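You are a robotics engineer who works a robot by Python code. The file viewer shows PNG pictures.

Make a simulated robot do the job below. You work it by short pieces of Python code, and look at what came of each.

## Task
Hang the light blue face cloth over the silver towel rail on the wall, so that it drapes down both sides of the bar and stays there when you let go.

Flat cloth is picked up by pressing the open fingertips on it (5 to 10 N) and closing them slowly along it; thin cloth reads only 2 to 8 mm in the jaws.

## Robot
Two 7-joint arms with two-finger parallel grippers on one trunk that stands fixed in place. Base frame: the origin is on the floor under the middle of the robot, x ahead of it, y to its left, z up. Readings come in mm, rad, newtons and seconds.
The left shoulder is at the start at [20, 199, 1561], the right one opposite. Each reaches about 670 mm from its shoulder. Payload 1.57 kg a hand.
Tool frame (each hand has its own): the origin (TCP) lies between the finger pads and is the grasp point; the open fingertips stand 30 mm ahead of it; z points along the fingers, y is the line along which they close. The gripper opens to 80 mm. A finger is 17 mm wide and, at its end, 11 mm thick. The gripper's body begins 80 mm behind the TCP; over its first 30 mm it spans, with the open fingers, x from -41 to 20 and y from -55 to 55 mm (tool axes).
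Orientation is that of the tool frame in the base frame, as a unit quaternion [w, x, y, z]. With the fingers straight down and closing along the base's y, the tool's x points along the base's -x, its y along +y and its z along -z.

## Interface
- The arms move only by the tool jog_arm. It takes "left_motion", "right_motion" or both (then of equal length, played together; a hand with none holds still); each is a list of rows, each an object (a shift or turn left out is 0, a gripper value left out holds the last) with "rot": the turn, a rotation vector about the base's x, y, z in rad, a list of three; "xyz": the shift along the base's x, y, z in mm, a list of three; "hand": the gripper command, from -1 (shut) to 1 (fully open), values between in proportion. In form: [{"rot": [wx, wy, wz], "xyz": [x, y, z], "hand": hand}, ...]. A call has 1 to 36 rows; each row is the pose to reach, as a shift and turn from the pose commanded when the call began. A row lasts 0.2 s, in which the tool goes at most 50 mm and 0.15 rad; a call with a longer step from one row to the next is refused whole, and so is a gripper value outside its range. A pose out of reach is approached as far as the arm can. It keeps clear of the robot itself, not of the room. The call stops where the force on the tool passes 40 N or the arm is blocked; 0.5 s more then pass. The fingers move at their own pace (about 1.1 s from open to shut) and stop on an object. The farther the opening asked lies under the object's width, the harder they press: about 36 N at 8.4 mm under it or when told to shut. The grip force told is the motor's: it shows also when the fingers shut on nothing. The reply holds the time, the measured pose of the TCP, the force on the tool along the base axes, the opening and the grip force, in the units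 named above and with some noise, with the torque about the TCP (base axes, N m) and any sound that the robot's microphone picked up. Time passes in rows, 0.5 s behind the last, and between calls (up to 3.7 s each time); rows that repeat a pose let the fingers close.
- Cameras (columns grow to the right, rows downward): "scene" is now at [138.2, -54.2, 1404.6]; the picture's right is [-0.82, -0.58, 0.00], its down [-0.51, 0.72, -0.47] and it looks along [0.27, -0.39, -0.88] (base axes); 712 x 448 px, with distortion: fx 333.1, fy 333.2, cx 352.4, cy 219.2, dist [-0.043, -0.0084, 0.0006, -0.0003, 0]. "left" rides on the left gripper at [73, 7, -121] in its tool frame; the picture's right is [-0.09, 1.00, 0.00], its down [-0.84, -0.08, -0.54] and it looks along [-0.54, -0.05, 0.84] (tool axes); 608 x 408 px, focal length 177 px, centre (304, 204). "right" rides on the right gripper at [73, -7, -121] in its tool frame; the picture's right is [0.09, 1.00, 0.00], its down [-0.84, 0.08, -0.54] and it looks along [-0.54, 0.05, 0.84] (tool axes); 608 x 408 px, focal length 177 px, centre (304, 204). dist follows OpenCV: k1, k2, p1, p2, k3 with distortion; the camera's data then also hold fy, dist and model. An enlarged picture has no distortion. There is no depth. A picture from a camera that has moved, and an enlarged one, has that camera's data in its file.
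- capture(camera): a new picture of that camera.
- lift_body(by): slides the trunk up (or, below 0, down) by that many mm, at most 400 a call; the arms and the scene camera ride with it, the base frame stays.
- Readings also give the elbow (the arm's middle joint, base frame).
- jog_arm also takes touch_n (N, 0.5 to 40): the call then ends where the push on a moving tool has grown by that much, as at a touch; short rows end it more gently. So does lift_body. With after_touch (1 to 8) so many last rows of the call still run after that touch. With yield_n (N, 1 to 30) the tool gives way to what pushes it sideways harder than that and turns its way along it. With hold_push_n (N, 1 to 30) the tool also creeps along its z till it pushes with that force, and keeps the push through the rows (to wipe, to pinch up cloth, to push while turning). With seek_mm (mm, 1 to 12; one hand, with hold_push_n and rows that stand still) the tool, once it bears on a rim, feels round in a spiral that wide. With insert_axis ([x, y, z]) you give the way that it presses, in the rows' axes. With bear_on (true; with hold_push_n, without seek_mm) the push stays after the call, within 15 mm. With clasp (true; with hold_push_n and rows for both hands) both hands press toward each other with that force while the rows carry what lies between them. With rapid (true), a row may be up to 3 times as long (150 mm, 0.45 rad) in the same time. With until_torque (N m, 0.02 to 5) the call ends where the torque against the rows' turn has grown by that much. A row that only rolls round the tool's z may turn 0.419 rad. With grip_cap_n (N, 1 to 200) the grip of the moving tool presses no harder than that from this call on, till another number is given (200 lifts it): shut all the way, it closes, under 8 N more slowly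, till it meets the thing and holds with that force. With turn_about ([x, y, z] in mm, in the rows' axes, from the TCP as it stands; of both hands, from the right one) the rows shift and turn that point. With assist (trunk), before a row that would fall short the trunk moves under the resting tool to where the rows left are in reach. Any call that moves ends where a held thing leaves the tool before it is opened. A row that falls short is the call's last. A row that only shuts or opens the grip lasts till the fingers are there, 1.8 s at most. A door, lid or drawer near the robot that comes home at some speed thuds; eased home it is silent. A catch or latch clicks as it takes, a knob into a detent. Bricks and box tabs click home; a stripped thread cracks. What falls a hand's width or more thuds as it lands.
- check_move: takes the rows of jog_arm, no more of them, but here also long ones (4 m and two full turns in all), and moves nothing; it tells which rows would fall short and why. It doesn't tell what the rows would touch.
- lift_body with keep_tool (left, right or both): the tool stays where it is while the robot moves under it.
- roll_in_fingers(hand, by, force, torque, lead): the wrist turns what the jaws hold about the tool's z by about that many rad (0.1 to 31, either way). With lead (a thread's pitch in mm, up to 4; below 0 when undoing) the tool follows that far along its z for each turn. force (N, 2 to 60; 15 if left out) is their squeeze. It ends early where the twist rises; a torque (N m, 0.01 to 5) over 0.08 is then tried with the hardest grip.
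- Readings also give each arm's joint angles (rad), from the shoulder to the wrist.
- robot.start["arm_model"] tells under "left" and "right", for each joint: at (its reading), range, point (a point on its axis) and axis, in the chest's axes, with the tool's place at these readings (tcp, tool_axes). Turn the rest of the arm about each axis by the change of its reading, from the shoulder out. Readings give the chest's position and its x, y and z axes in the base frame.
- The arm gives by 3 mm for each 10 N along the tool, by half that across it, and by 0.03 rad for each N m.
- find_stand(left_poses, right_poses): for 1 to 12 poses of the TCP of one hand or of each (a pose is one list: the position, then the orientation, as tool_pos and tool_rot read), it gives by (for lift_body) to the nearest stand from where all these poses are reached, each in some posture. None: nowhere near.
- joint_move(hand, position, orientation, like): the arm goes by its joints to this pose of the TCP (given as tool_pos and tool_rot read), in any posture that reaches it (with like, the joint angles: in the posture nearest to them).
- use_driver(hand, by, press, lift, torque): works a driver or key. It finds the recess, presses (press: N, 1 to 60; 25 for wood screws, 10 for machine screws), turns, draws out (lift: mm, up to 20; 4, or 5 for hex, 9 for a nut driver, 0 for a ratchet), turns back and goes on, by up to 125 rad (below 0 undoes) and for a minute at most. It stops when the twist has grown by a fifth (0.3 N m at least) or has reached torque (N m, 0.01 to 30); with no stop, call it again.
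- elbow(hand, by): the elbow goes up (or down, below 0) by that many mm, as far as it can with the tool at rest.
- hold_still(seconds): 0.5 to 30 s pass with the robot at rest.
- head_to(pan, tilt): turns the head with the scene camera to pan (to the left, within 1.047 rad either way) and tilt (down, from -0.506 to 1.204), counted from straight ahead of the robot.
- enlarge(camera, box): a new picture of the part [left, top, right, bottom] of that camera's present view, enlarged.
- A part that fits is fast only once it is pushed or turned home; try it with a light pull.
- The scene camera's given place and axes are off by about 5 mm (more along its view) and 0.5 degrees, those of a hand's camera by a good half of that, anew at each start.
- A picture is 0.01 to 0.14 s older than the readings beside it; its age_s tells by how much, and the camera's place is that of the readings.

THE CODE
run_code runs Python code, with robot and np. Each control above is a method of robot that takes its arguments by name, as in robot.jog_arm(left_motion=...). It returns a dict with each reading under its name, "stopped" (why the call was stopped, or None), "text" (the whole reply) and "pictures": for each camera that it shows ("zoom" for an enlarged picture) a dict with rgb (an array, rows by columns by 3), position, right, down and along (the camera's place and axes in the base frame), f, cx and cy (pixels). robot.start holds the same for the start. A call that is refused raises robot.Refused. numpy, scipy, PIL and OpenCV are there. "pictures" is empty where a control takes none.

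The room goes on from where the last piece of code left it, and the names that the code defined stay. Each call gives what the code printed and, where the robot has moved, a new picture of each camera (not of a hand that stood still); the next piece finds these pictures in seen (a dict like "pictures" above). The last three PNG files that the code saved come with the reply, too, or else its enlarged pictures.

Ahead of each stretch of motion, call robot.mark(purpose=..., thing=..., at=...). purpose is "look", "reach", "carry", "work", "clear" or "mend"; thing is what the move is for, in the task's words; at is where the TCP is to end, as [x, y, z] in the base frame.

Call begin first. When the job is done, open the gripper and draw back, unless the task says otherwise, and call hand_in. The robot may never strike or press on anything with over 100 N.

Request:
begin()

```text
The code runs in /workdir/runs/start0.
t: 0.0
left_tool_pos: [346.7, -40.4, 1452.1]
left_tool_rot: [-0.001, 0.0, 1.0, 0.0]
left_wrist_force: [-0.1, -0.7, -0.8]
left_torque: [0.02, -0.02, 0.0]
left_width: 80.1
left_finger_force: 0.0
left_joint angles: [1.574, -0.15, -1.08, 1.119, 1.346, -2.011, 1.222]
left_elbow: [251.3, 139.5, 1573.0]
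right_tool_pos: [289.4, -323.5, 1312.4]
right_tool_rot: [0.0, -0.001, 1.0, -0.002]
right_wrist_force: [-0.1, -0.4, -0.3]
right_torque: [-0.02, 0.0, 0.01]
right_width: 79.9
right_finger_force: 0.1
right_joint angles: [0.522, 1.185, -0.468, 1.965, 1.292, -1.775, 0.55]
right_elbow: [88.8, -416.0, 1484.3]
trunk travel left (down, up): [-936.0, 304.0]
chest position: [0.4, -0.7, 1561.3]
chest axes: [[1.0, 0.0004, 0.0], [-0.0004, 1.0, 0.0], [0.0, 0.0, 1.0]]
head pan, tilt: [-0.956, 1.077]
at 0 s; pictures: scene, right, left
```

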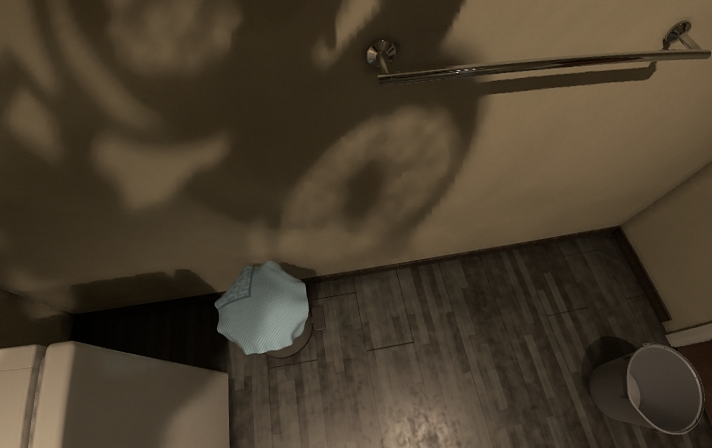

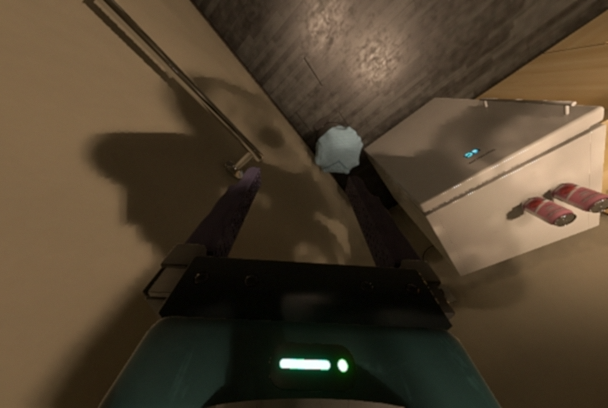

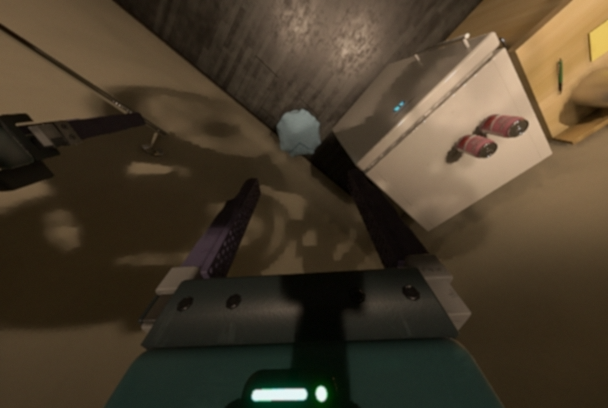

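```python
from PIL import Image
import json
S=robot.start
print(S.keys())
print(S['arm_model'])
for c,p in S['pictures'].items():
    print(c,{k:v for k,v in p.items() if k!='rgb'})
z1=robot.enlarge(camera='scene',box=[190,240,350,380])
z2=robot.enlarge(camera='scene',box=[340,0,712,130])
z3=robot.enlarge(camera='right',box=[290,110,390,190])
for z in (z1,z2,z3):
    p=z['pictures']['zoom'];print({k:v for k,v in p.items() if k!='rgb'},p['rgb'].shape)
```

```text
dict_keys(['stopped', 'text', 't', 'left_tool_pos', 'left_tool_rot', 'left_wrist_force', 'left_torque', 'left_width', 'left_finger_force', 'left_joint angles', 'left_elbow', 'right_tool_pos', 'right_tool_rot', 'right_wrist_force', 'right_torque', 'right_width', 'right_finger_force', 'right_joint angles', 'right_elbow', 'trunk travel left (down, up)', 'chest position', 'chest axes', 'head pan, tilt', 'pictures', 'arm_model'])
{'left': {'at': [1.57411, -0.14992, -1.08018, 1.11893, 1.34513, -2.0101, 1.22138], 'range': [[-1.15192, 2.96706], [-0.40143, 2.56563], [-2.56563, 2.56563], [0.03491, 2.51327], [-2.86234, 2.86234], [-2.00713, 2.00713], [-3.00197, 3.00197]], 'point': [[20.0, 137.8, 0.0], [20.0, 198.9, 0.0], [91.0, 188.2, 0.2], [253.0, 140.4, 13.1], [299.9, 86.8, 37.8], [346.7, -40.8, 101.6], [346.7, -40.8, 46.6]], 'axis': [[0.0, -1.0, 0.0], [-0.0033, 0.0, 1.0], [-0.9888, 0.1494, -0.0033], [-0.0675, -0.4659, -0.8823], [-0.3117, 0.8499, -0.4249], [-0.9388, -0.3444, 0.0], [0.0001, -0.0004, 1.0]], 'slides': [False, False, False, False, False, False, False], 'tcp': [346.7, -40.8, -108.4], 'tool_axes': [[-1.0, -0.0021, 0.0001], [-0.0021, 1.0, 0.0004], [-0.0001, 0.0004, -1.0]]}, 'right': {'at': [0.52185, 1.18473, -0.4674, 1.96542, 1.29137, -1.77535, 0.54926], 'range': [[-1.15192, 2.96706], [-0.40143, 2.56563], [-2.56563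, 2.56563], [0.03491, 2.51327], [-2.86234, 2.86234], [-2.00713, 2.00713], [-3.00197, 3.00197]], 'point': [[20.0, -137.8, 0.0], [20.0, -198.9, 0.0], [33.5, -265.4, -23.4], [90.6, -416.1, -75.9], [164.0, -400.6, -68.6], [289.3, -323.6, -38.3], [289.3, -323.6, -93.3]], 'axis': [[0.0, -1.0, 0.0], [-0.8669, 0.0, -0.4985], [0.1877, -0.9264, -0.3264], [-0.0218, -0.3362, 0.9416], [0.8344, 0.5127, 0.2024], [0.5234, -0.8521, 0.0007], [-0.0003, -0.0011, -1.0]], 'slides': [False, False, False, False, False, False, False], 'tcp': [289.2, -323.8, -248.3], 'tool_axes': [[-1.0, -0.0015, 0.0003], [-0.0015, 1.0, -0.0011], [-0.0003, -0.0011, -1.0]]}}
scene {'position': array([ 138.2,  -54.2, 1404.6]), 'right': array([-0.8168, -0.5769,  0.    ]), 'down': array([-0.5078,  0.7189, -0.4748]), 'along': array([ 0.2739, -0.3878, -0.8801]), 'f': 333.1, 'cx': 352.4, 'cy': 219.2, 'fy': 333.2, 'dist': array([-0.043 , -0.0084,  0.0006, -0.0003,  0.    ]), 'model': 'radial', 'age_s': 0.037}
right {'position': array([ 217.2, -331.1, 1434.8]), 'right': array([-9.260e-02,  9.957e-01, -9.000e-04]), 'down': array([0.8371, 0.0784, 0.5415]), 'along': array([ 0.5392,  0.0494, -0.8408]), 'f': 177.4, 'cx': 304.0, 'cy': 204.0, 'age_s': 0.039}
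left {'position': array([ 273.4,  -32.9, 1575.5]), 'right': array([8.96e-02, 9.96e-01, 8.00e-04]), 'down': array([ 0.8366, -0.0756,  0.5427]), 'along': array([ 0.5405, -0.0479, -0.84  ]), 'f': 177.4, 'cx': 304.0, 'cy': 204.0, 'age_s': 0.038}
{'position': array([ 138.2,  -54.2, 1404.6]), 'right': array([-0.8168, -0.5769,  0.    ]), 'down': array([-0.5078,  0.7189, -0.4748]), 'along': array([ 0.2739, -0.3878, -0.8801]), 'f': 1042.3, 'cx': 619.4, 'cy': -65.3, 'age_s': 0.037} (449, 712, 3)
{'position': array([ 138.2,  -54.2, 1404.6]), 'right': array([-0.8168, -0.5769,  0.    ]), 'down': array([-0.5078,  0.7189, -0.4748]), 'along': array([ 0.2739, -0.3878, -0.8801]), 'f': 556.2, 'cx': 21.0, 'cy': 444.5, 'age_s': 0.037} (449, 712, 3)
{'position': array([ 217.2, -331.1, 1434.8]), 'right': array([-9.260e-02,  9.957e-01, -9.000e-04]), 'down': array([0.8371, 0.0784, 0.5415]), 'along': array([ 0.5392,  0.0494, -0.8408]), 'f': 905.0, 'cx': 120.4, 'cy': 479.4, 'age_s': 0.039} (408, 608, 3)
at 0 s; pictures: 002_zoom.png, 003_zoom.png, 004_zoom.png
```

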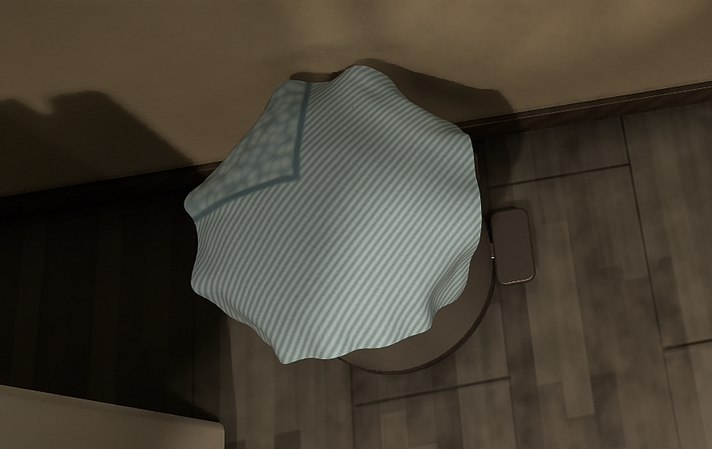

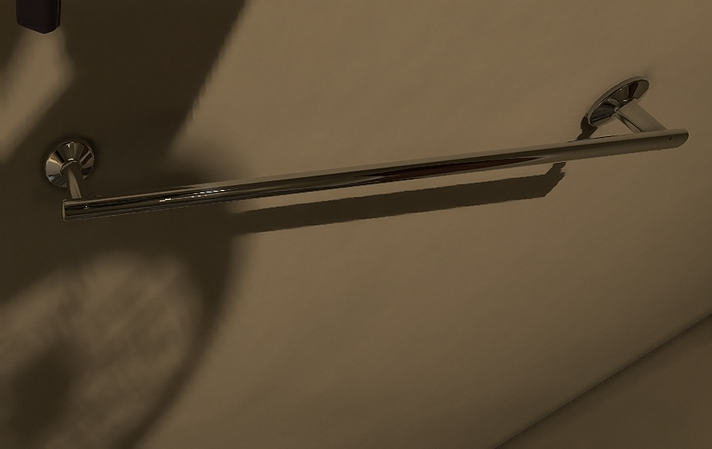

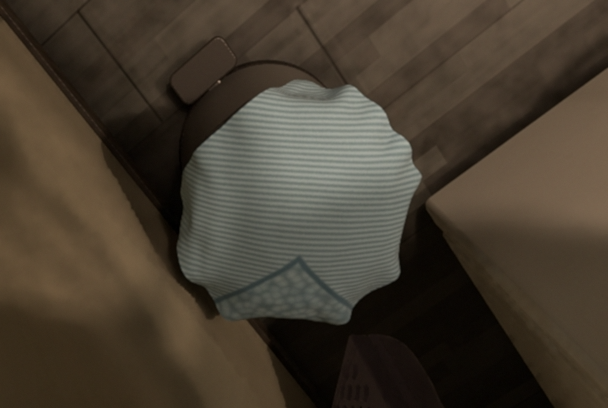

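```python
z4=robot.enlarge(camera='left',box=[255,100,345,165])
z5=robot.enlarge(camera='right',box=[195,120,285,190])
z6=robot.enlarge(camera='left',box=[100,90,200,170])
P=lambda z:z['pictures']['zoom']
for z in (z4,z5,z6):
    p=P(z);print({k:v for k,v in p.items() if k!='rgb'},p['rgb'].shape)
```

```text
{'position': array([ 273.4,  -32.9, 1575.5]), 'right': array([8.96e-02, 9.96e-01, 8.00e-04]), 'down': array([ 0.8366, -0.0756,  0.5427]), 'along': array([ 0.5405, -0.0479, -0.84  ]), 'f': 1113.8, 'cx': 329.1, 'cy': 652.8, 'age_s': 0.038} (408, 608, 3)
{'position': array([ 217.2, -331.1, 1434.8]), 'right': array([-9.260e-02,  9.957e-01, -9.000e-04]), 'down': array([0.8371, 0.0784, 0.5415]), 'along': array([ 0.5392,  0.0494, -0.8408]), 'f': 1034.2, 'cx': 677.0, 'cy': 489.6, 'age_s': 0.039} (408, 608, 3)
{'position': array([ 273.4,  -32.9, 1575.5]), 'right': array([8.96e-02, 9.96e-01, 8.00e-04]), 'down': array([ 0.8366, -0.0756,  0.5427]), 'along': array([ 0.5405, -0.0479, -0.84  ]), 'f': 905.0, 'cx': 1089.4, 'cy': 581.4, 'age_s': 0.038} (408, 608, 3)
at 0 s; pictures: 005_zoom.png, 006_zoom.png, 007_zoom.png
```

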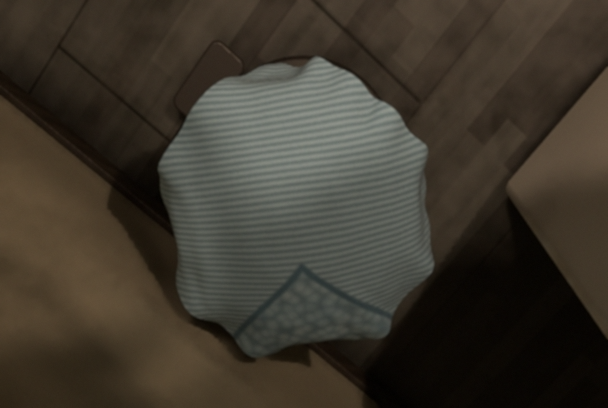

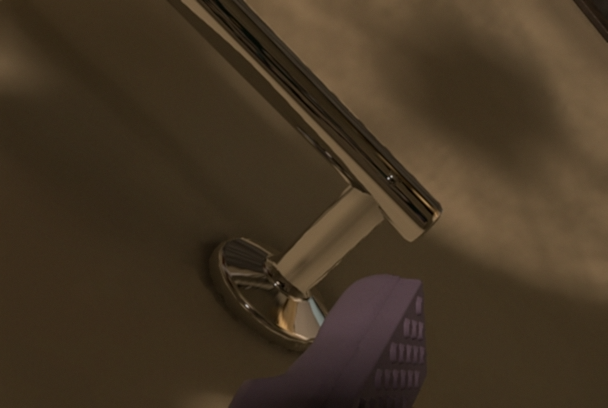

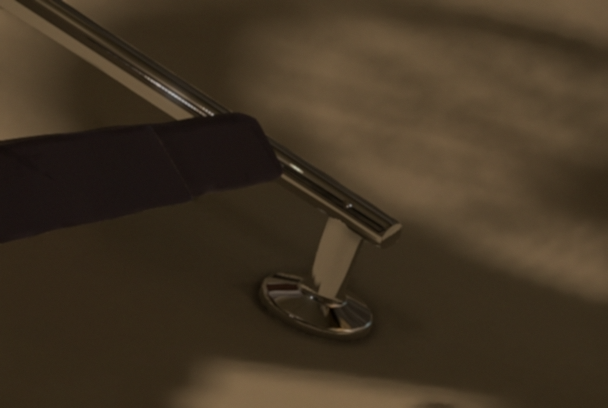

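```python
import cv2
np.set_printoptions(precision=3,suppress=True)
def ray(p,u,v):
    if 'dist' in p:
        K=np.array([[p['f'],0,p['cx']],[0,p.get('fy',p['f']),p['cy']],[0,0,1]])
        x,y=cv2.undistortPoints(np.array([[[u,v]]],float),K,np.array(p['dist']))[0,0]
    else:
        x,y=(u-p['cx'])/p['f'],(v-p['cy'])/p['f']
    d=p['along']+x*p['right']+y*p['down']
    return np.array(p['position'],float),d/np.linalg.norm(d)
def tri(*obs):
    A=np.zeros((3,3));b=np.zeros(3);R=[ray(*o) for o in obs]
    for o,d in R:
        M=np.eye(3)-np.outer(d,d);A+=M;b+=M@o
    X=np.linalg.solve(A,b)
    return X,np.array([np.linalg.norm(np.cross(X-o,d)) for o,d in R])
def onz(p,u,v,z):
    o,d=ray(p,u,v);return o+d*(z-o[2])/d[2]
def proj(p,X):
    q=np.array(X,float)-p['position'];x,y=q@p['right']/(q@p['along']),q@p['down']/(q@p['along'])
    if 'dist' in p:
        k=p['dist'];r=x*x+y*y;s=1+k[0]*r+k[1]*r*r;x*=s;y*=s
    return np.array([p['cx']+p['f']*x,p['cy']+p['f']*y])
print('corner',tri((P(z1),298,178),(P(z3),300,257),(P(z4),303,265)))
print('fold a',tri((P(z1),195,220),(P(z3),353,308),(P(z4),392,319)))
print('fold b',tri((P(z1),308,83),(P(z3),216,302),(P(z4),236,337)))
print('rail end',tri((P(z2),65,211),(P(z5),428,225),(P(z6),392,235)))
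print('rose',tri((P(z2),69,163),(P(z5),272,294),(P(z6),316,306)))
sc=S['pictures']['scene']
for uv in [(80,314),(310,283),(450,259),(618,229),(666,320)]:
    print(uv,onz(sc,*uv,0))
X,_=tri((P(z2),65,211),(P(z5),428,225),(P(z6),392,235))
print(onz(P(z2),688,137,X[2]),onz(P(z2),380,174,X[2]))
print(onz(P(z5),205,0,X[2]),onz(P(z6),20,0,X[2]))
r0=S['pictures']['right'];l0=S['pictures']['left']
print(onz(r0,107,0,X[2]),onz(l0,0,27,X[2]))
print('fridge corner',tri((P(z3),426,205),(P(z4),507,188)))
```

```text
corner (array([553.557, -89.989, 398.056]), array([7.17 , 1.603, 6.251]))
fold a (array([628.115,  -0.573, 353.042]), array([8.412, 3.054, 7.107]))
fold b (array([ 634.981, -173.246,  352.636]), array([6.877, 1.265, 5.851]))
rail end (array([ 344.422, -409.079, 1074.853]), array([2.012, 0.785, 1.319]))
rose (array([ 376.59 , -467.621, 1074.901]), array([0.933, 0.824, 1.297]))
(80, 314) [1265.457  380.564    0.   ]
(310, 283) [ 544.106 -309.214    0.   ]
(450, 259) [  97.097 -760.814    0.   ]
(618, 229) [ -514.369 -1377.185     0.   ]
(666, 320) [ -821.432 -1053.169     0.   ]
[ -88.646 -842.832 1074.853] [ 134.978 -617.904 1074.853]
[ 277.973 -476.211 1074.853] [ 230.122 -527.938 1074.853]
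[ 138.298 -613.267 1074.853] [ 111.294 -640.86  1074.853]
fridge corner (array([571.197, 173.47 ,  33.199]), array([0.304, 0.304]))
at 0 s; pictures: none, as the robot has not moved
```

```python
print(tri((r0,425,214),(l0,364,176)))
print(tri((r0,461,276),(l0,425,232)))
print(tri((r0,605,110),(l0,497,33)))
print('cans',tri((r0,565,218),(l0,487,152)))
print('handle',tri((r0,572,106),(l0,467,37)),tri((r0,485,101),(l0,416,54)))
for uv in [(437,97),(365,150)]: print(onz(r0,*uv,30))
print('pedal',tri((P(z1),515,245),(P(z3),203,70)))
print('outline z1')
for uv in [(282,362),(193,288),(185,203),(292,80),(360,66),(470,135),(482,220),(465,290),(430,328),(360,348)]:
    print(uv,onz(P(z1),*uv,360))
print('base',[onz(P(z1),*uv,0) for uv in [(345,362),(390,374),(450,355),(490,295),(496,260)]])
z7=robot.enlarge(camera='right',box=[350,60,608,290])
z8=robot.enlarge(camera='left',box=[320,10,608,240])
```

```text
(array([612.623, 208.199, 838.601]), array([9.564, 9.564]))
(array([951.717, 546.877, 869.463]), array([6.905, 6.905]))
(array([183.404, 567.516, 837.267]), array([1.285, 1.285]))
cans (array([510.966, 598.953, 946.164]), array([6.681, 6.681]))
handle (array([180.968, 501.666, 805.895]), array([1.466, 1.466])) (array([181.793, 510.216, 481.403]), array([1.361, 1.361]))
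[174.955 569.214  30.   ]
[569.885 182.691  30.   ]
pedal (array([ 402.701, -202.386,   94.664]), array([2.239, 2.239]))
outline z1
(282, 362) [459.066  36.839 360.   ]
(193, 288) [575.615  38.001 360.   ]
(185, 203) [642.205 -14.922 360.   ]
(292, 80) [ 645.635 -171.622  360.   ]
(360, 66) [ 597.435 -224.98   360.   ]
(470, 135) [ 453.72  -233.749  360.   ]
(482, 220) [ 389.072 -173.104  360.   ]
(465, 290) [ 360.561 -111.628  360.   ]
(430, 328) [365.718 -65.739 360.   ]
(360, 348) [407.886 -14.271 360.   ]
base [array([505.124,  22.642,   0.   ]), array([449.811,   0.628,   0.   ]), array([402.829, -59.637,   0.   ]), array([ 406.911, -145.225,    0.   ]), array([ 427.947, -184.147,    0.   ])]
at 0 s; pictures: 008_zoom.png, 009_zoom.png
```

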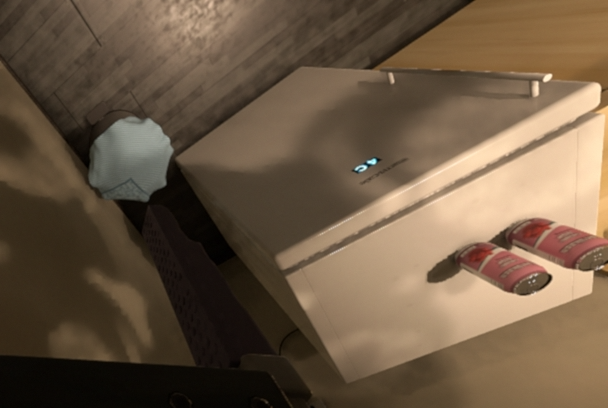

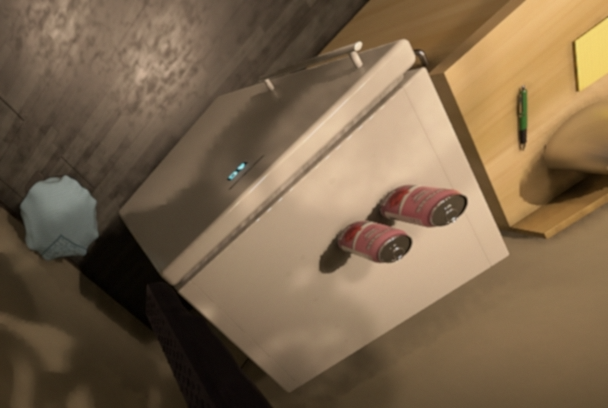

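```python
def show(p,name,gain=1.6,scale=1.5):
    a=np.clip(255*(p['rgb']/255.*gain)**0.85,0,255).astype(np.uint8)
    im=Image.fromarray(a);im=im.resize((int(im.width*scale),int(im.height*scale)),Image.LANCZOS);im.save(name)
a1=P(robot.enlarge(camera='scene',box=[250,295,330,360]))
a2=P(robot.enlarge(camera='scene',box=[205,255,285,320]))
show(a1,'a1.png');show(a2,'a2.png')
from scipy.spatial.transform import Rotation as Rot
def quat(R):
    q=Rot.from_matrix(R).as_quat();return [q[3],q[0],q[1],q[2]]
def Rq(q): return Rot.from_quat([q[1],q[2],q[3],q[0]]).as_matrix()
def frame(z,y):
    z=np.array(z,float);z/=np.linalg.norm(z);y=np.array(y,float);y-=z*(y@z);y/=np.linalg.norm(y)
    return np.column_stack([np.cross(y,z),y,z])
for pos,z in [((395,-100,310),(1,0,-1)),((395,-100,310),(1,0,-0.4)),((440,-95,420),(0.3,0,-1)),((565,-90,420),(0.5,0,-1)),((565,-90,420),(1,0,-1))]:
    for y in ((0,1,0),(0,-1,0)):
        r=robot.find_stand(right_poses=[list(map(float,list(pos)+quat(frame(z,y))))])
        print(pos,z,y,r['text'])
```

```text
(395, -100, 310) (1, 0, -1) (0, 1, 0) by: -800.0
(395, -100, 310) (1, 0, -1) (0, -1, 0) by: -800.0
(395, -100, 310) (1, 0, -0.4) (0, 1, 0) by: -800.0
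(395, -100, 310) (1, 0, -0.4) (0, -1, 0) by: -800.0
(440, -95, 420) (0.3, 0, -1) (0, 1, 0) by: None
(440, -95, 420) (0.3, 0, -1) (0, -1, 0) by: None
(565, -90, 420) (0.5, 0, -1) (0, 1, 0) by: None
(565, -90, 420) (0.5, 0, -1) (0, -1, 0) by: None
(565, -90, 420) (1, 0, -1) (0, 1, 0) by: None
(565, -90, 420) (1, 0, -1) (0, -1, 0) by: None
at 0 s; pictures: scene, a1.png, a2.png
```

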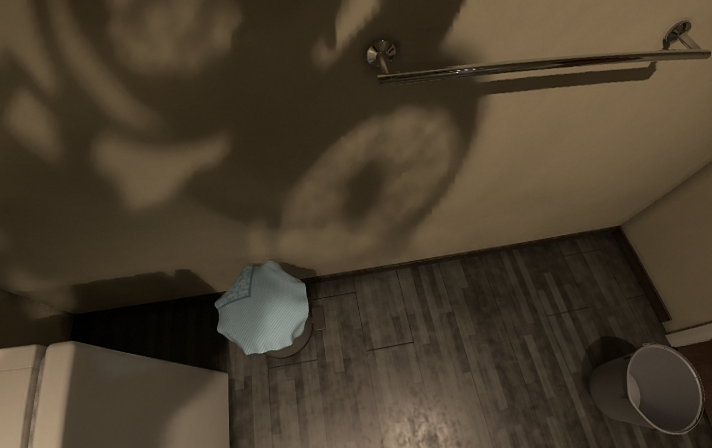

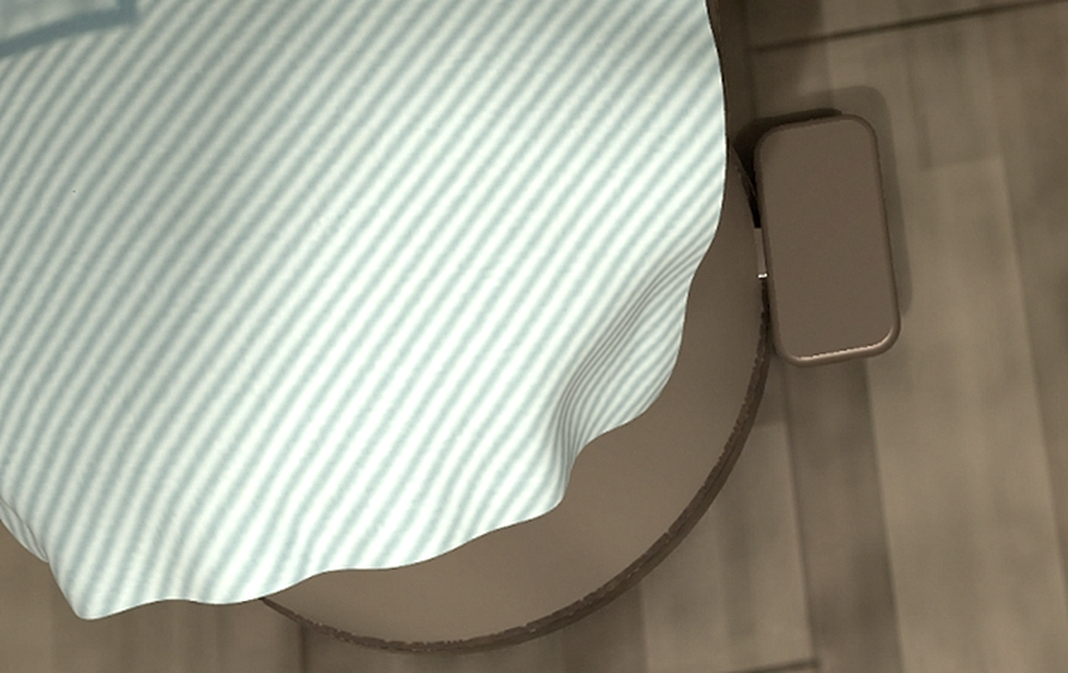

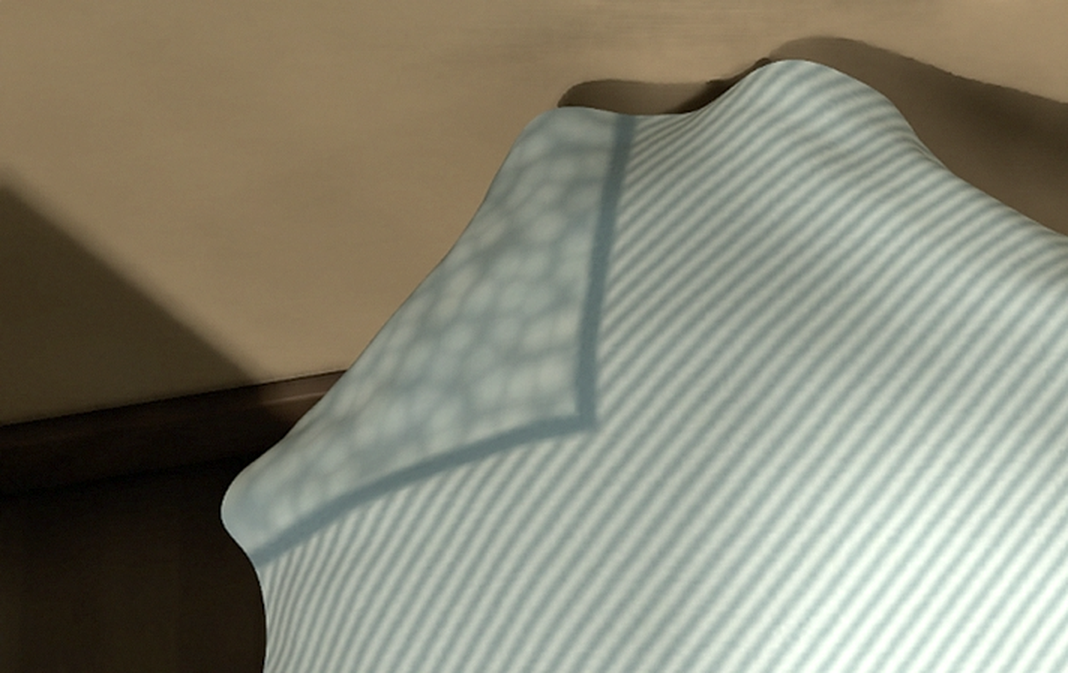

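```python
cur={'right':(np.array(S['right_tool_pos'],float),Rq(S['right_tool_rot'])),'left':(np.array(S['left_tool_pos'],float),Rq(S['left_tool_rot']))}
last=S
def upd(r):
    global last
    last=r
    for h in ('left','right'):
        if h+'_tool_pos' in r: cur[h]=(np.array(r[h+'_tool_pos'],float),Rq(r[h+'_tool_rot']))
    return r
def rows_to(h,pos,R=None,hand=None,v=40,w=0.12,n=None):
    p0,R0=cur[h];d=np.array(pos,float)-p0
    rv=np.zeros(3) if R is None else Rot.from_matrix(R@R0.T).as_rotvec()
    if n is None: n=max(2,int(np.ceil(1.25*max(np.linalg.norm(d)/v,np.linalg.norm(rv)/w))))
    t=np.linspace(0,1,201);vel=np.minimum(1,np.minimum(t,1-t)/0.2);s=np.cumsum(vel);s/=s[-1]
    out=[]
    for i in range(1,n+1):
        k=float(np.interp(i/n,t,s));row={'xyz':(d*k).tolist(),'rot':(rv*k).tolist()}
        if hand is not None: row['hand']=hand
        out.append(row)
    return out
R1=frame((0.72,0.25,-0.65),(-0.33,0.94,0))
rows=rows_to('right',(285,-200,1250),R1)
print(robot.check_move(right_motion=rows)['text'])
```

```text
every row is in reach
at 0 s; pictures: scene
```

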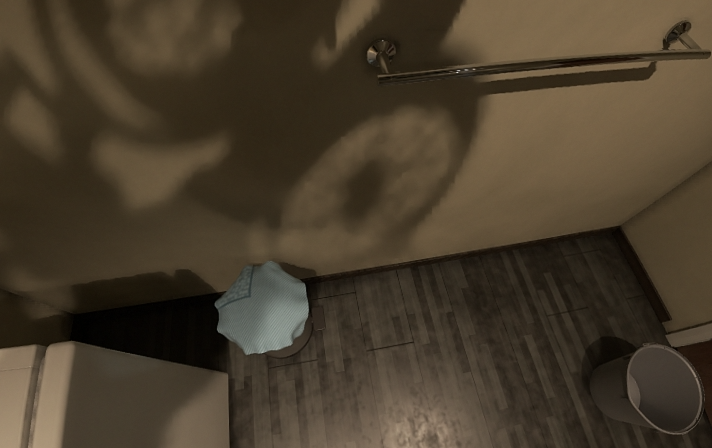

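```python
robot.mark(purpose='reach',thing='light blue face cloth',at=[285,-200,450])
r=upd(robot.jog_arm(right_motion=rows));print(r['text'])
nw=np.array([-0.7071,0.7071,0]);tw=np.array([0.7071,0.7071,0])
clear=np.array(r['right_elbow'])@nw+533
print('elbow to bar',clear)
if clear>120 and r['stopped'] is None:
    r=upd(robot.head_to(pan=-0.2,tilt=0.85))
    r=upd(robot.lift_body(by=-400));print(r['text'])
```

```text
t: 2.5
left_tool_pos: [346.6, -40.5, 1452.1]
left_tool_rot: [-0.001, 0.0, 1.0, 0.0]
left_wrist_force: [0.3, 0.0, -0.3]
left_torque: [-0.01, -0.01, 0.02]
left_width: 80.1
left_finger_force: 0.1
left_joint angles: [1.574, -0.15, -1.08, 1.121, 1.346, -2.011, 1.222]
left_elbow: [251.3, 139.5, 1573.0]
right_tool_pos: [284.3, -201.8, 1251.9]
right_tool_rot: [0.413, -0.154, 0.895, 0.072]
right_wrist_force: [0.5, -0.8, -0.2]
right_torque: [0.01, -0.02, 0.05]
right_width: 79.9
right_finger_force: 0.1
right_joint angles: [-0.384, 1.216, -0.494, 2.407, -0.117, -0.714, 1.089]
right_elbow: [5.7, -416.0, 1463.7]
right joints allow a turn about the tool's z of: [3.665, -4.538]
trunk travel left (down, up): [-936.0, 304.0]
chest position: [0.4, -0.7, 1561.3]
chest axes: [[1.0, 0.0, 0.0], [0.0, 1.0, 0.0], [0.0, 0.0, 1.0]]
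head pan, tilt: [-0.956, 1.077]
elbow to bar 234.81593000000004
t: 9.4
left_tool_pos: [347.1, -40.7, 1053.9]
left_tool_rot: [-0.001, 0.0, 1.0, 0.0]
left_wrist_force: [-0.1, -0.1, 0.4]
left_torque: [0.01, -0.03, 0.0]
left_width: 80.1
left_finger_force: 0.1
left_joint angles: [1.573, -0.15, -1.075, 1.121, 1.34, -2.014, 1.222]
left_elbow: [253.6, 139.9, 1175.2]
right_tool_pos: [284.2, -200.1, 852.1]
right_tool_rot: [0.413, -0.154, 0.895, 0.072]
right_wrist_force: [0.1, 0.6, 0.4]
right_torque: [-0.01, 0.01, -0.02]
right_width: 79.9
right_finger_force: 0.1
right_joint angles: [-0.389, 1.218, -0.487, 2.409, -0.117, -0.712, 1.091]
right_elbow: [6.3, -418.8, 1065.1]
trunk travel left (down, up): [-536.0, 704.0]
chest position: [0.3, -0.4, 1161.3]
chest axes: [[1.0, 0.0, 0.0], [0.0, 1.0, 0.0], [0.0, 0.0, 1.0]]
head pan, tilt: [-0.199, 0.85]
at 9 s; pictures: scene, right, left
```

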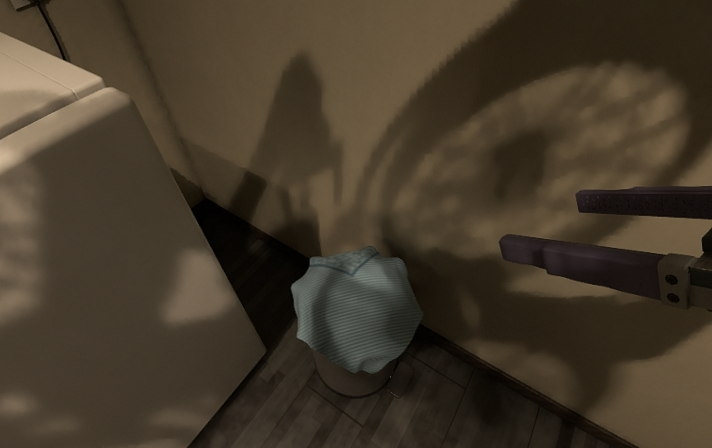

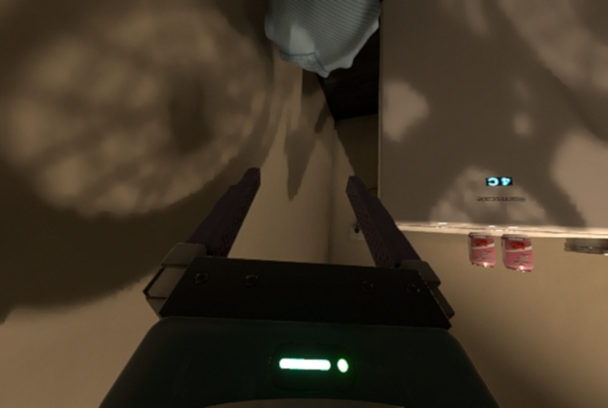

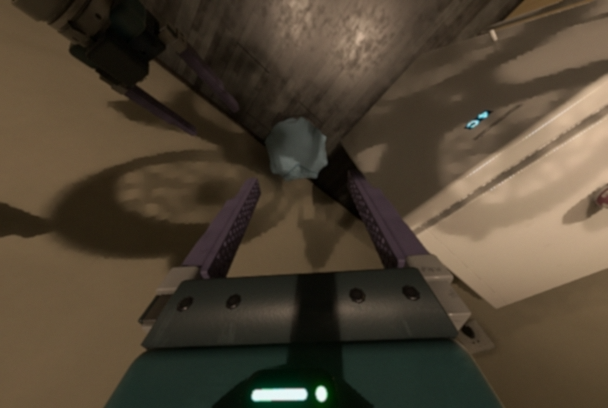

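```python
b1=P(robot.enlarge(camera='scene',box=[275,235,440,405]))
b2=P(robot.enlarge(camera='left',box=[255,110,340,188]))
b3=P(robot.enlarge(camera='right',box=[255,0,390,90]))
show(b1,'b1.png');show(b2,'b2.png');show(b3,'b3.png')
mid=dict(seen)
```

```text
at 9 s; pictures: b1.png, b2.png, b3.png
```

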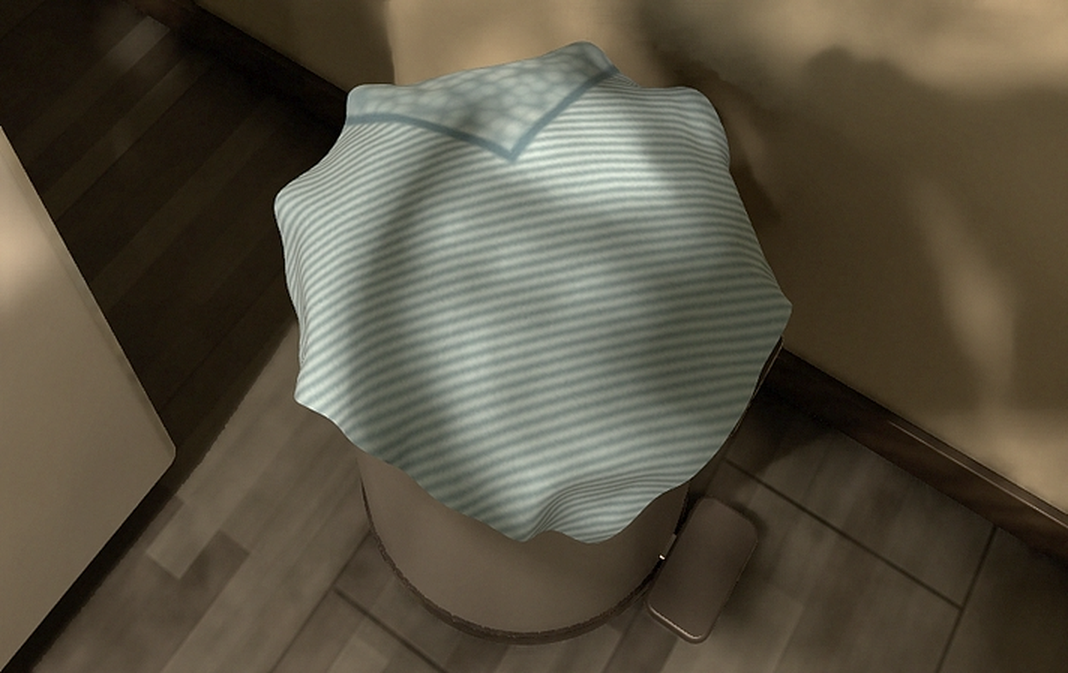

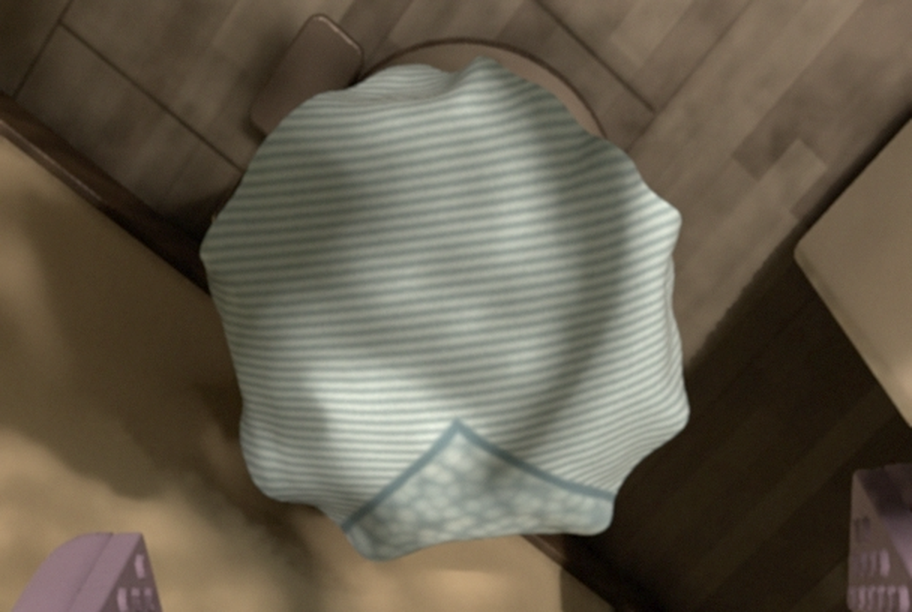

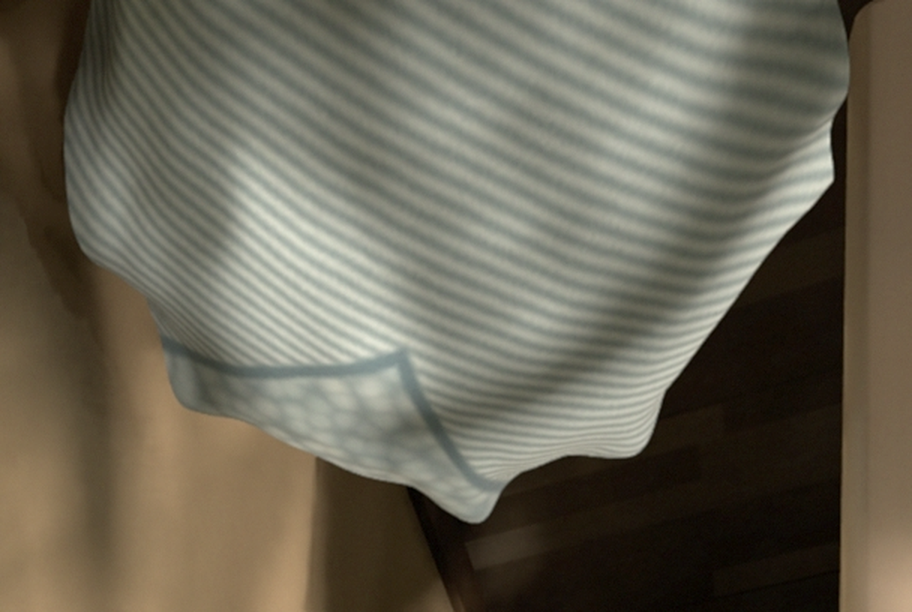

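```python
print('patch',tri((b1,512/1.5,161/1.5),(b2,457/1.5,420/1.5),(b3,407/1.5,348/1.5)))
print('ruffle near',tri((b1,527/1.5,541/1.5),(b2,482/1.5,58/1.5),(a1,562/1.5,505/1.5)))
print('ruffle left',tri((b1,296/1.5,400/1.5),(b2,681/1.5,213/1.5),(a1,88/1.5,619/1.5)))
print('ruffle right',tri((b1,792/1.5,307/1.5),(b2,200/1.5,252/1.5),(P(z1),470,135)))
robot.mark(purpose='reach',thing='light blue face cloth',at=[285,-200,470])
r=upd(robot.lift_body(by=-380));print(r['text'])
```

```text
patch (array([552.878, -89.188, 394.995]), array([3.815, 0.911, 3.402]))
ruffle near (array([369.244, -61.245, 350.108]), array([1.734, 5.173, 5.266]))
ruffle left (array([451.971,  40.542, 377.611]), array([0.142, 5.307, 5.436]))
ruffle right (array([ 456.197, -229.759,  355.937]), array([3.277, 3.366, 4.835]))
t: 14.4
left_tool_pos: [346.5, -39.9, 672.8]
left_tool_rot: [-0.001, 0.0, 1.0, 0.0]
left_wrist_force: [-0.4, 0.6, 0.0]
left_torque: [0.03, -0.01, 0.0]
left_width: 80.1
left_finger_force: 0.0
left_joint angles: [1.573, -0.15, -1.075, 1.119, 1.342, -2.014, 1.222]
left_elbow: [251.5, 139.1, 792.9]
right_tool_pos: [284.5, -201.0, 472.9]
right_tool_rot: [0.413, -0.154, 0.895, 0.072]
right_wrist_force: [0.6, -0.7, -0.1]
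right_torque: [-0.04, 0.01, 0.0]
right_width: 79.9
right_finger_force: 0.0
right_joint angles: [-0.394, 1.215, -0.478, 2.407, -0.112, -0.71, 1.084]
right_elbow: [3.1, -419.3, 685.3]
trunk travel left (down, up): [-156.0, 1084.0]
chest position: [-0.4, 0.0, 781.3]
chest axes: [[1.0, 0.0, 0.0], [0.0, 1.0, 0.0], [0.0, 0.0, 1.0]]
head pan, tilt: [-0.199, 0.85]
at 14 s; pictures: scene, right, left
```

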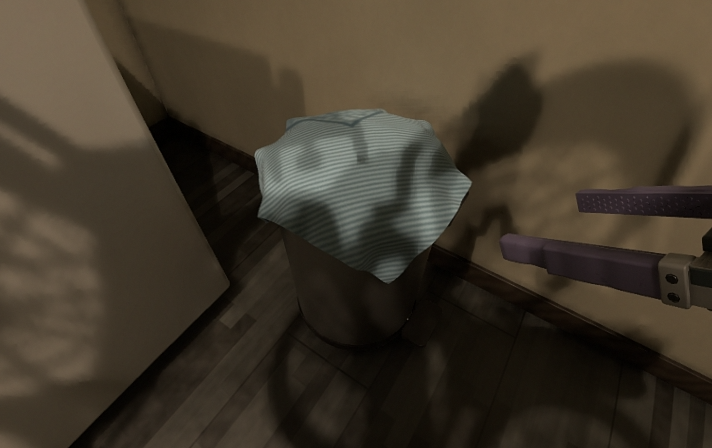

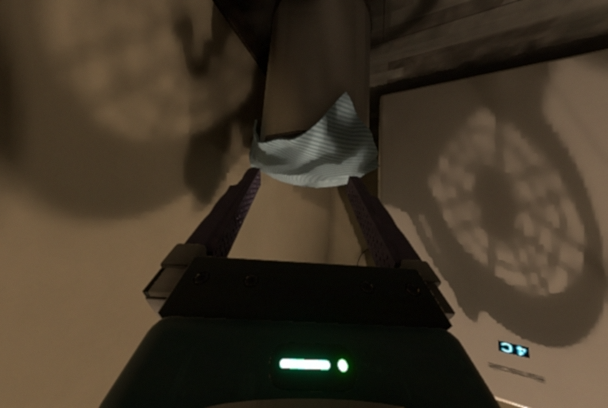

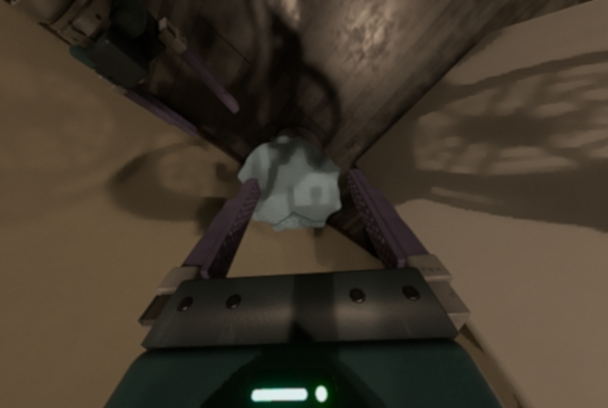

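```python
low=dict(seen)
c1=P(robot.enlarge(camera='scene',box=[245,140,485,300]))
c2=P(robot.enlarge(camera='left',box=[225,120,355,205]))
c3=P(robot.enlarge(camera='right',box=[235,80,395,195]))
show(c1,'c1.png',2.2);show(c2,'c2.png',2.0);show(c3,'c3.png',2.4)
for c in (c1,c2,c3): print(c['position'])
```

```text
[178.8 -16.  641.3]
[274.3 -32.5 796.2]
[ 155.4 -255.4  496.2]
at 14 s; pictures: c1.png, c2.png, c3.png
```

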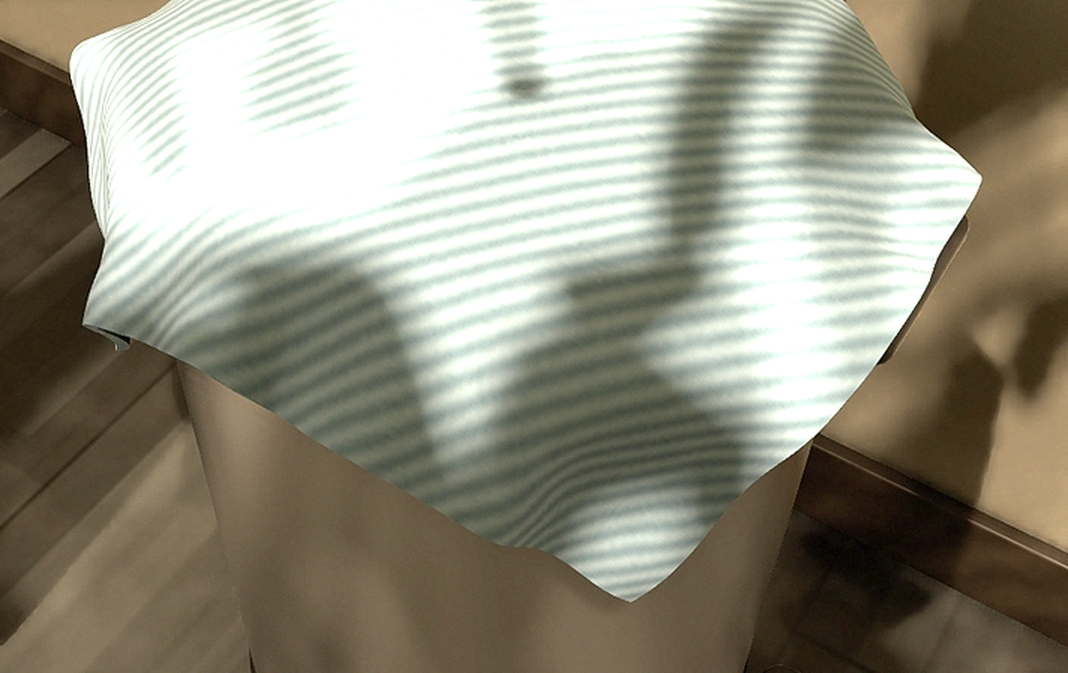

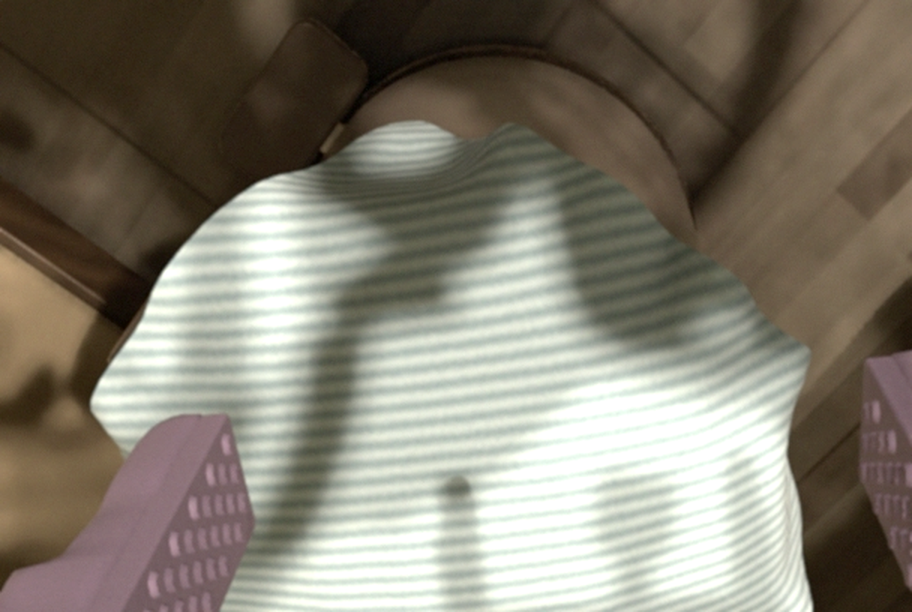

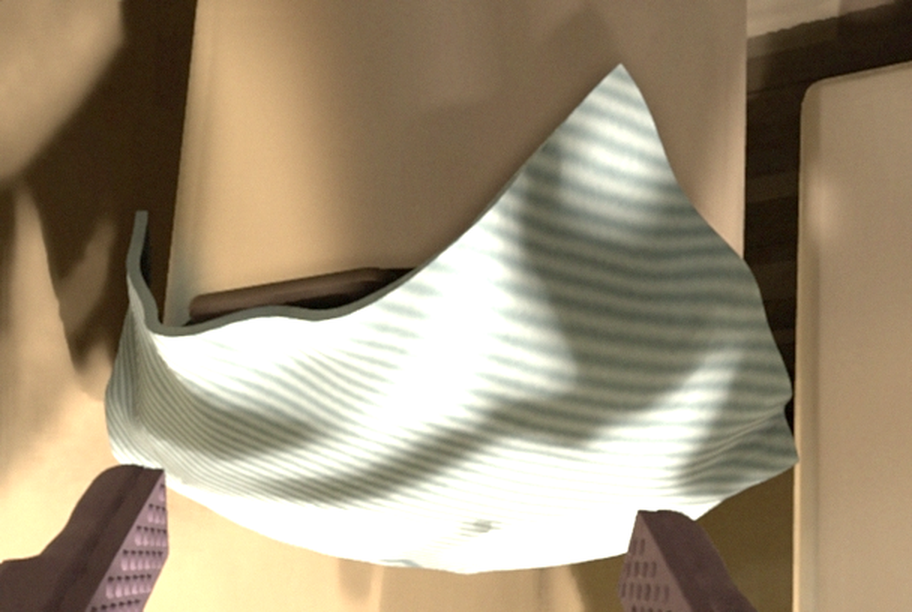

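```python
s=1/1.5
print('tip',tri((c1,631*s,602*s),(c3,620*s,64*s)))
print('ruffle',tri((c1,510*s,546*s),(c3,746*s,265*s),(c2,513*s,122*s)))
print('ruffle R',tri((c1,981*s,178*s),(c3,165*s,336*s),(c2,91*s,405*s)))
print('ruffle L',tri((c1,83*s,323*s),(c3,798*s,461*s),(c2,810*s,350*s)))
def dens(pts,n=30):
    pts=np.array(pts,float);return np.vstack([np.linspace(a,b,n) for a,b in zip(pts[:-1],pts[1:])])
def curve(pa,A,pb,B):
    out=[]
    for a in A:
        best=min((tri((pa,a[0]*s,a[1]*s),(pb,b[0]*s,b[1]*s)) for b in dens(B)),key=lambda t:t[1].sum());out.append(best[0]);print(a,best)
    return np.array(out)
eR=curve(c1,[(665,578),(700,542),(745,490),(810,441),(850,397),(880,361),(925,297)],c3,[(620,64),(560,124),(520,172),(480,222),(420,272),(370,303),(320,320),(265,317),(200,332),(165,336)])
eL=curve(c1,[(590,577),(550,552),(500,543),(440,510),(360,467)],c3,[(620,64),(645,105),(665,155),(690,205),(746,265),(770,340),(791,395)])
# bin silhouettes
def sil(p,uv):
    o,d=ray(p,uv[0]*s,uv[1]*s);return o,d
obs=[(c1,(180,375)),(c1,(250,660)),(c1,(808,460)),(c1,(745,660)),(c3,(198,5)),(c3,(166,300)),(c3,(747,5)),(c3,(744,240))]
from scipy.optimize import least_squares
def f(x):
    out=[]
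    for p,uv in obs:
        o,d=sil(p,uv);d2=d[:2]/np.linalg.norm(d[:2]);q=x[:2]-o[:2];out.append(abs(q[0]*d2[1]-q[1]*d2[0])-x[2])
    return out
sol=least_squares(f,[505,-95,105]);print(sol.x,sol.fun)
print('tab',tri((c1,967*s,222*s),(c3,192*s,303*s)),tri((c1,888*s,358*s),(c3,378*s,272*s)))
```

```text
tip (array([ 380.531, -102.827,  270.851]), array([2.151, 2.151]))
ruffle (array([371.092, -59.434, 329.75 ]), array([3.896, 1.807, 3.048]))
ruffle R (array([ 451.368, -223.072,  360.437]), array([0.691, 2.725, 2.073]))
ruffle L (array([457.846,  46.763, 346.269]), array([4.277, 4.793, 2.912]))
(665, 578) (array([ 381.23 , -112.742,  284.148]), array([0.084, 0.084]))
(700, 542) (array([ 383.194, -122.501,  297.854]), array([0.026, 0.026]))
(745, 490) (array([ 385.945, -134.269,  316.665]), array([0.132, 0.132]))
(810, 441) (array([ 384.321, -149.07 ,  338.398]), array([0.166, 0.166]))
(850, 397) (array([ 388.174, -159.596,  350.131]), array([0.114, 0.114]))
(880, 361) (array([ 392.979, -168.416,  357.358]), array([0.038, 0.038]))
(925, 297) (array([ 407.746, -186.148,  363.225]), array([0.087, 0.087]))
(590, 577) (array([364.408, -83.225, 321.421]), array([0.01, 0.01]))
(550, 552) (array([352.413, -68.09 , 356.899]), array([0.018, 0.018]))
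(500, 543) (array([363.704, -58.351, 346.671]), array([0.003, 0.003]))
(440, 510) (array([371.444, -44.704, 354.   ]), array([0.008, 0.008]))
(360, 467) (array([383.884, -26.605, 358.904]), array([0.784, 0.784]))
[514.987 -92.522 120.269] [-1.605 -0.544 -0.558 -1.858  0.866  1.022  0.982  1.695]
tab (array([ 441.182, -215.927,  351.995]), array([1.664, 1.664])) (array([ 394.915, -171.832,  352.579]), array([2.022, 2.022]))
at 14 s; pictures: none, as the robot has not moved
```

```python
C=np.array([515,-92.5]);RB=120.3
def ori(head,tilt,roll=0):
    # head: degrees from +y toward +x; tilt down; roll about tool z (0: camera under)
    a,t=np.radians([head,tilt])
    R=frame((np.sin(a)*np.cos(t),np.cos(a)*np.cos(t),-np.sin(t)),(-np.cos(a),np.sin(a),0))
    return R@Rot.from_rotvec([0,0,np.radians(roll)]).as_matrix()
W=32
def tcp_from_tip(F,R,w=W): return np.array(F,float)-30*R[:,2]+w/2*R[:,1]
for head,tilt in [(12,28),(15,20),(15,15),(20,10)]:
  Rg=ori(head,tilt)
  for dz in (100,130,150):
    pre=tcp_from_tip((385,-165,315),Rg);g=tcp_from_tip((378,-92,300),Rg);e=tcp_from_tip((393,-140,312),Rg)
    p0,R0=cur['right'];rv=Rot.from_matrix(Rg@R0.T).as_rotvec().tolist()
    rows=[{'xyz':(p+[0,0,dz]-p0).tolist(),'rot':rv} for p in (pre,e,g)]
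    for ro in (60,120,180):
        rows.append({'xyz':(g+[0,-ro/4,dz+ro*0.8]-p0).tolist(),'rot':Rot.from_matrix(ori(head+ro/9,tilt*(1-ro/180),ro)@R0.T).as_rotvec().tolist()})
    print(head,tilt,dz,robot.check_move(right_motion=rows)['text'])
```

```text
12 28 100 every row is in reach
12 28 130 every row is in reach
12 28 150 every row is in reach
15 20 100 every row is in reach
15 20 130 every row is in reach
15 20 150 every row is in reach
15 15 100 every row is in reach
15 15 130 every row is in reach
15 15 150 every row is in reach
20 10 100 every row is in reach
20 10 130 every row is in reach
20 10 150 every row is in reach
at 14 s; pictures: scene
```

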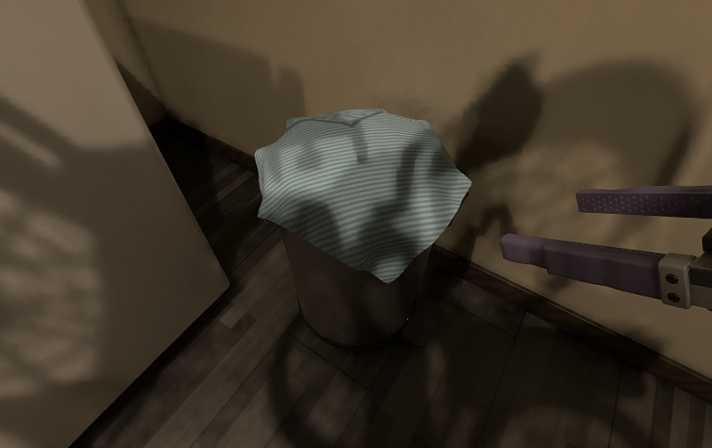

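```python
Rg=ori(15,15)
pre=tcp_from_tip((386,-160,313),Rg)
robot.mark(purpose='reach',thing='light blue face cloth',at=pre.tolist())
r=upd(robot.lift_body(by=-120))
rows=rows_to('right',pre,Rg,hand=W/40-1)
ck=robot.check_move(right_motion=rows)['text'];print(ck)
if 'every row' in ck:
    r=upd(robot.jog_arm(right_motion=rows))
print(r['text'])
```

```text
every row is in reach
t: 19.3
left_tool_pos: [346.9, -41.0, 554.6]
left_tool_rot: [-0.001, 0.0, 1.0, 0.0]
left_wrist_force: [-0.3, 0.5, 0.1]
left_torque: [0.02, 0.03, -0.03]
left_width: 80.1
left_finger_force: 0.1
left_joint angles: [1.576, -0.15, -1.082, 1.119, 1.347, -2.009, 1.222]
left_elbow: [253.5, 137.6, 676.7]
right_tool_pos: [361.1, -182.9, 319.9]
right_tool_rot: [0.483, -0.481, 0.632, 0.368]
right_wrist_force: [-0.4, 0.0, 0.7]
right_torque: [-0.01, 0.02, 0.0]
right_width: 31.9
right_finger_force: 0.1
right_joint angles: [0.63, 0.777, -1.175, 0.799, -0.333, 1.216, 0.956]
right_elbow: [138.0, -348.3, 514.9]
right joints allow a turn about the tool's z of: [2.269, -4.189]
trunk travel left (down, up): [-36.0, 1204.0]
chest position: [-1.2, -0.6, 662.2]
chest axes: [[1.0, 0.0, -0.0001], [0.0, 1.0, -0.0001], [0.0001, 0.0001, 1.0]]
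head pan, tilt: [-0.199, 0.85]
at 19 s; pictures: scene, right, left
```

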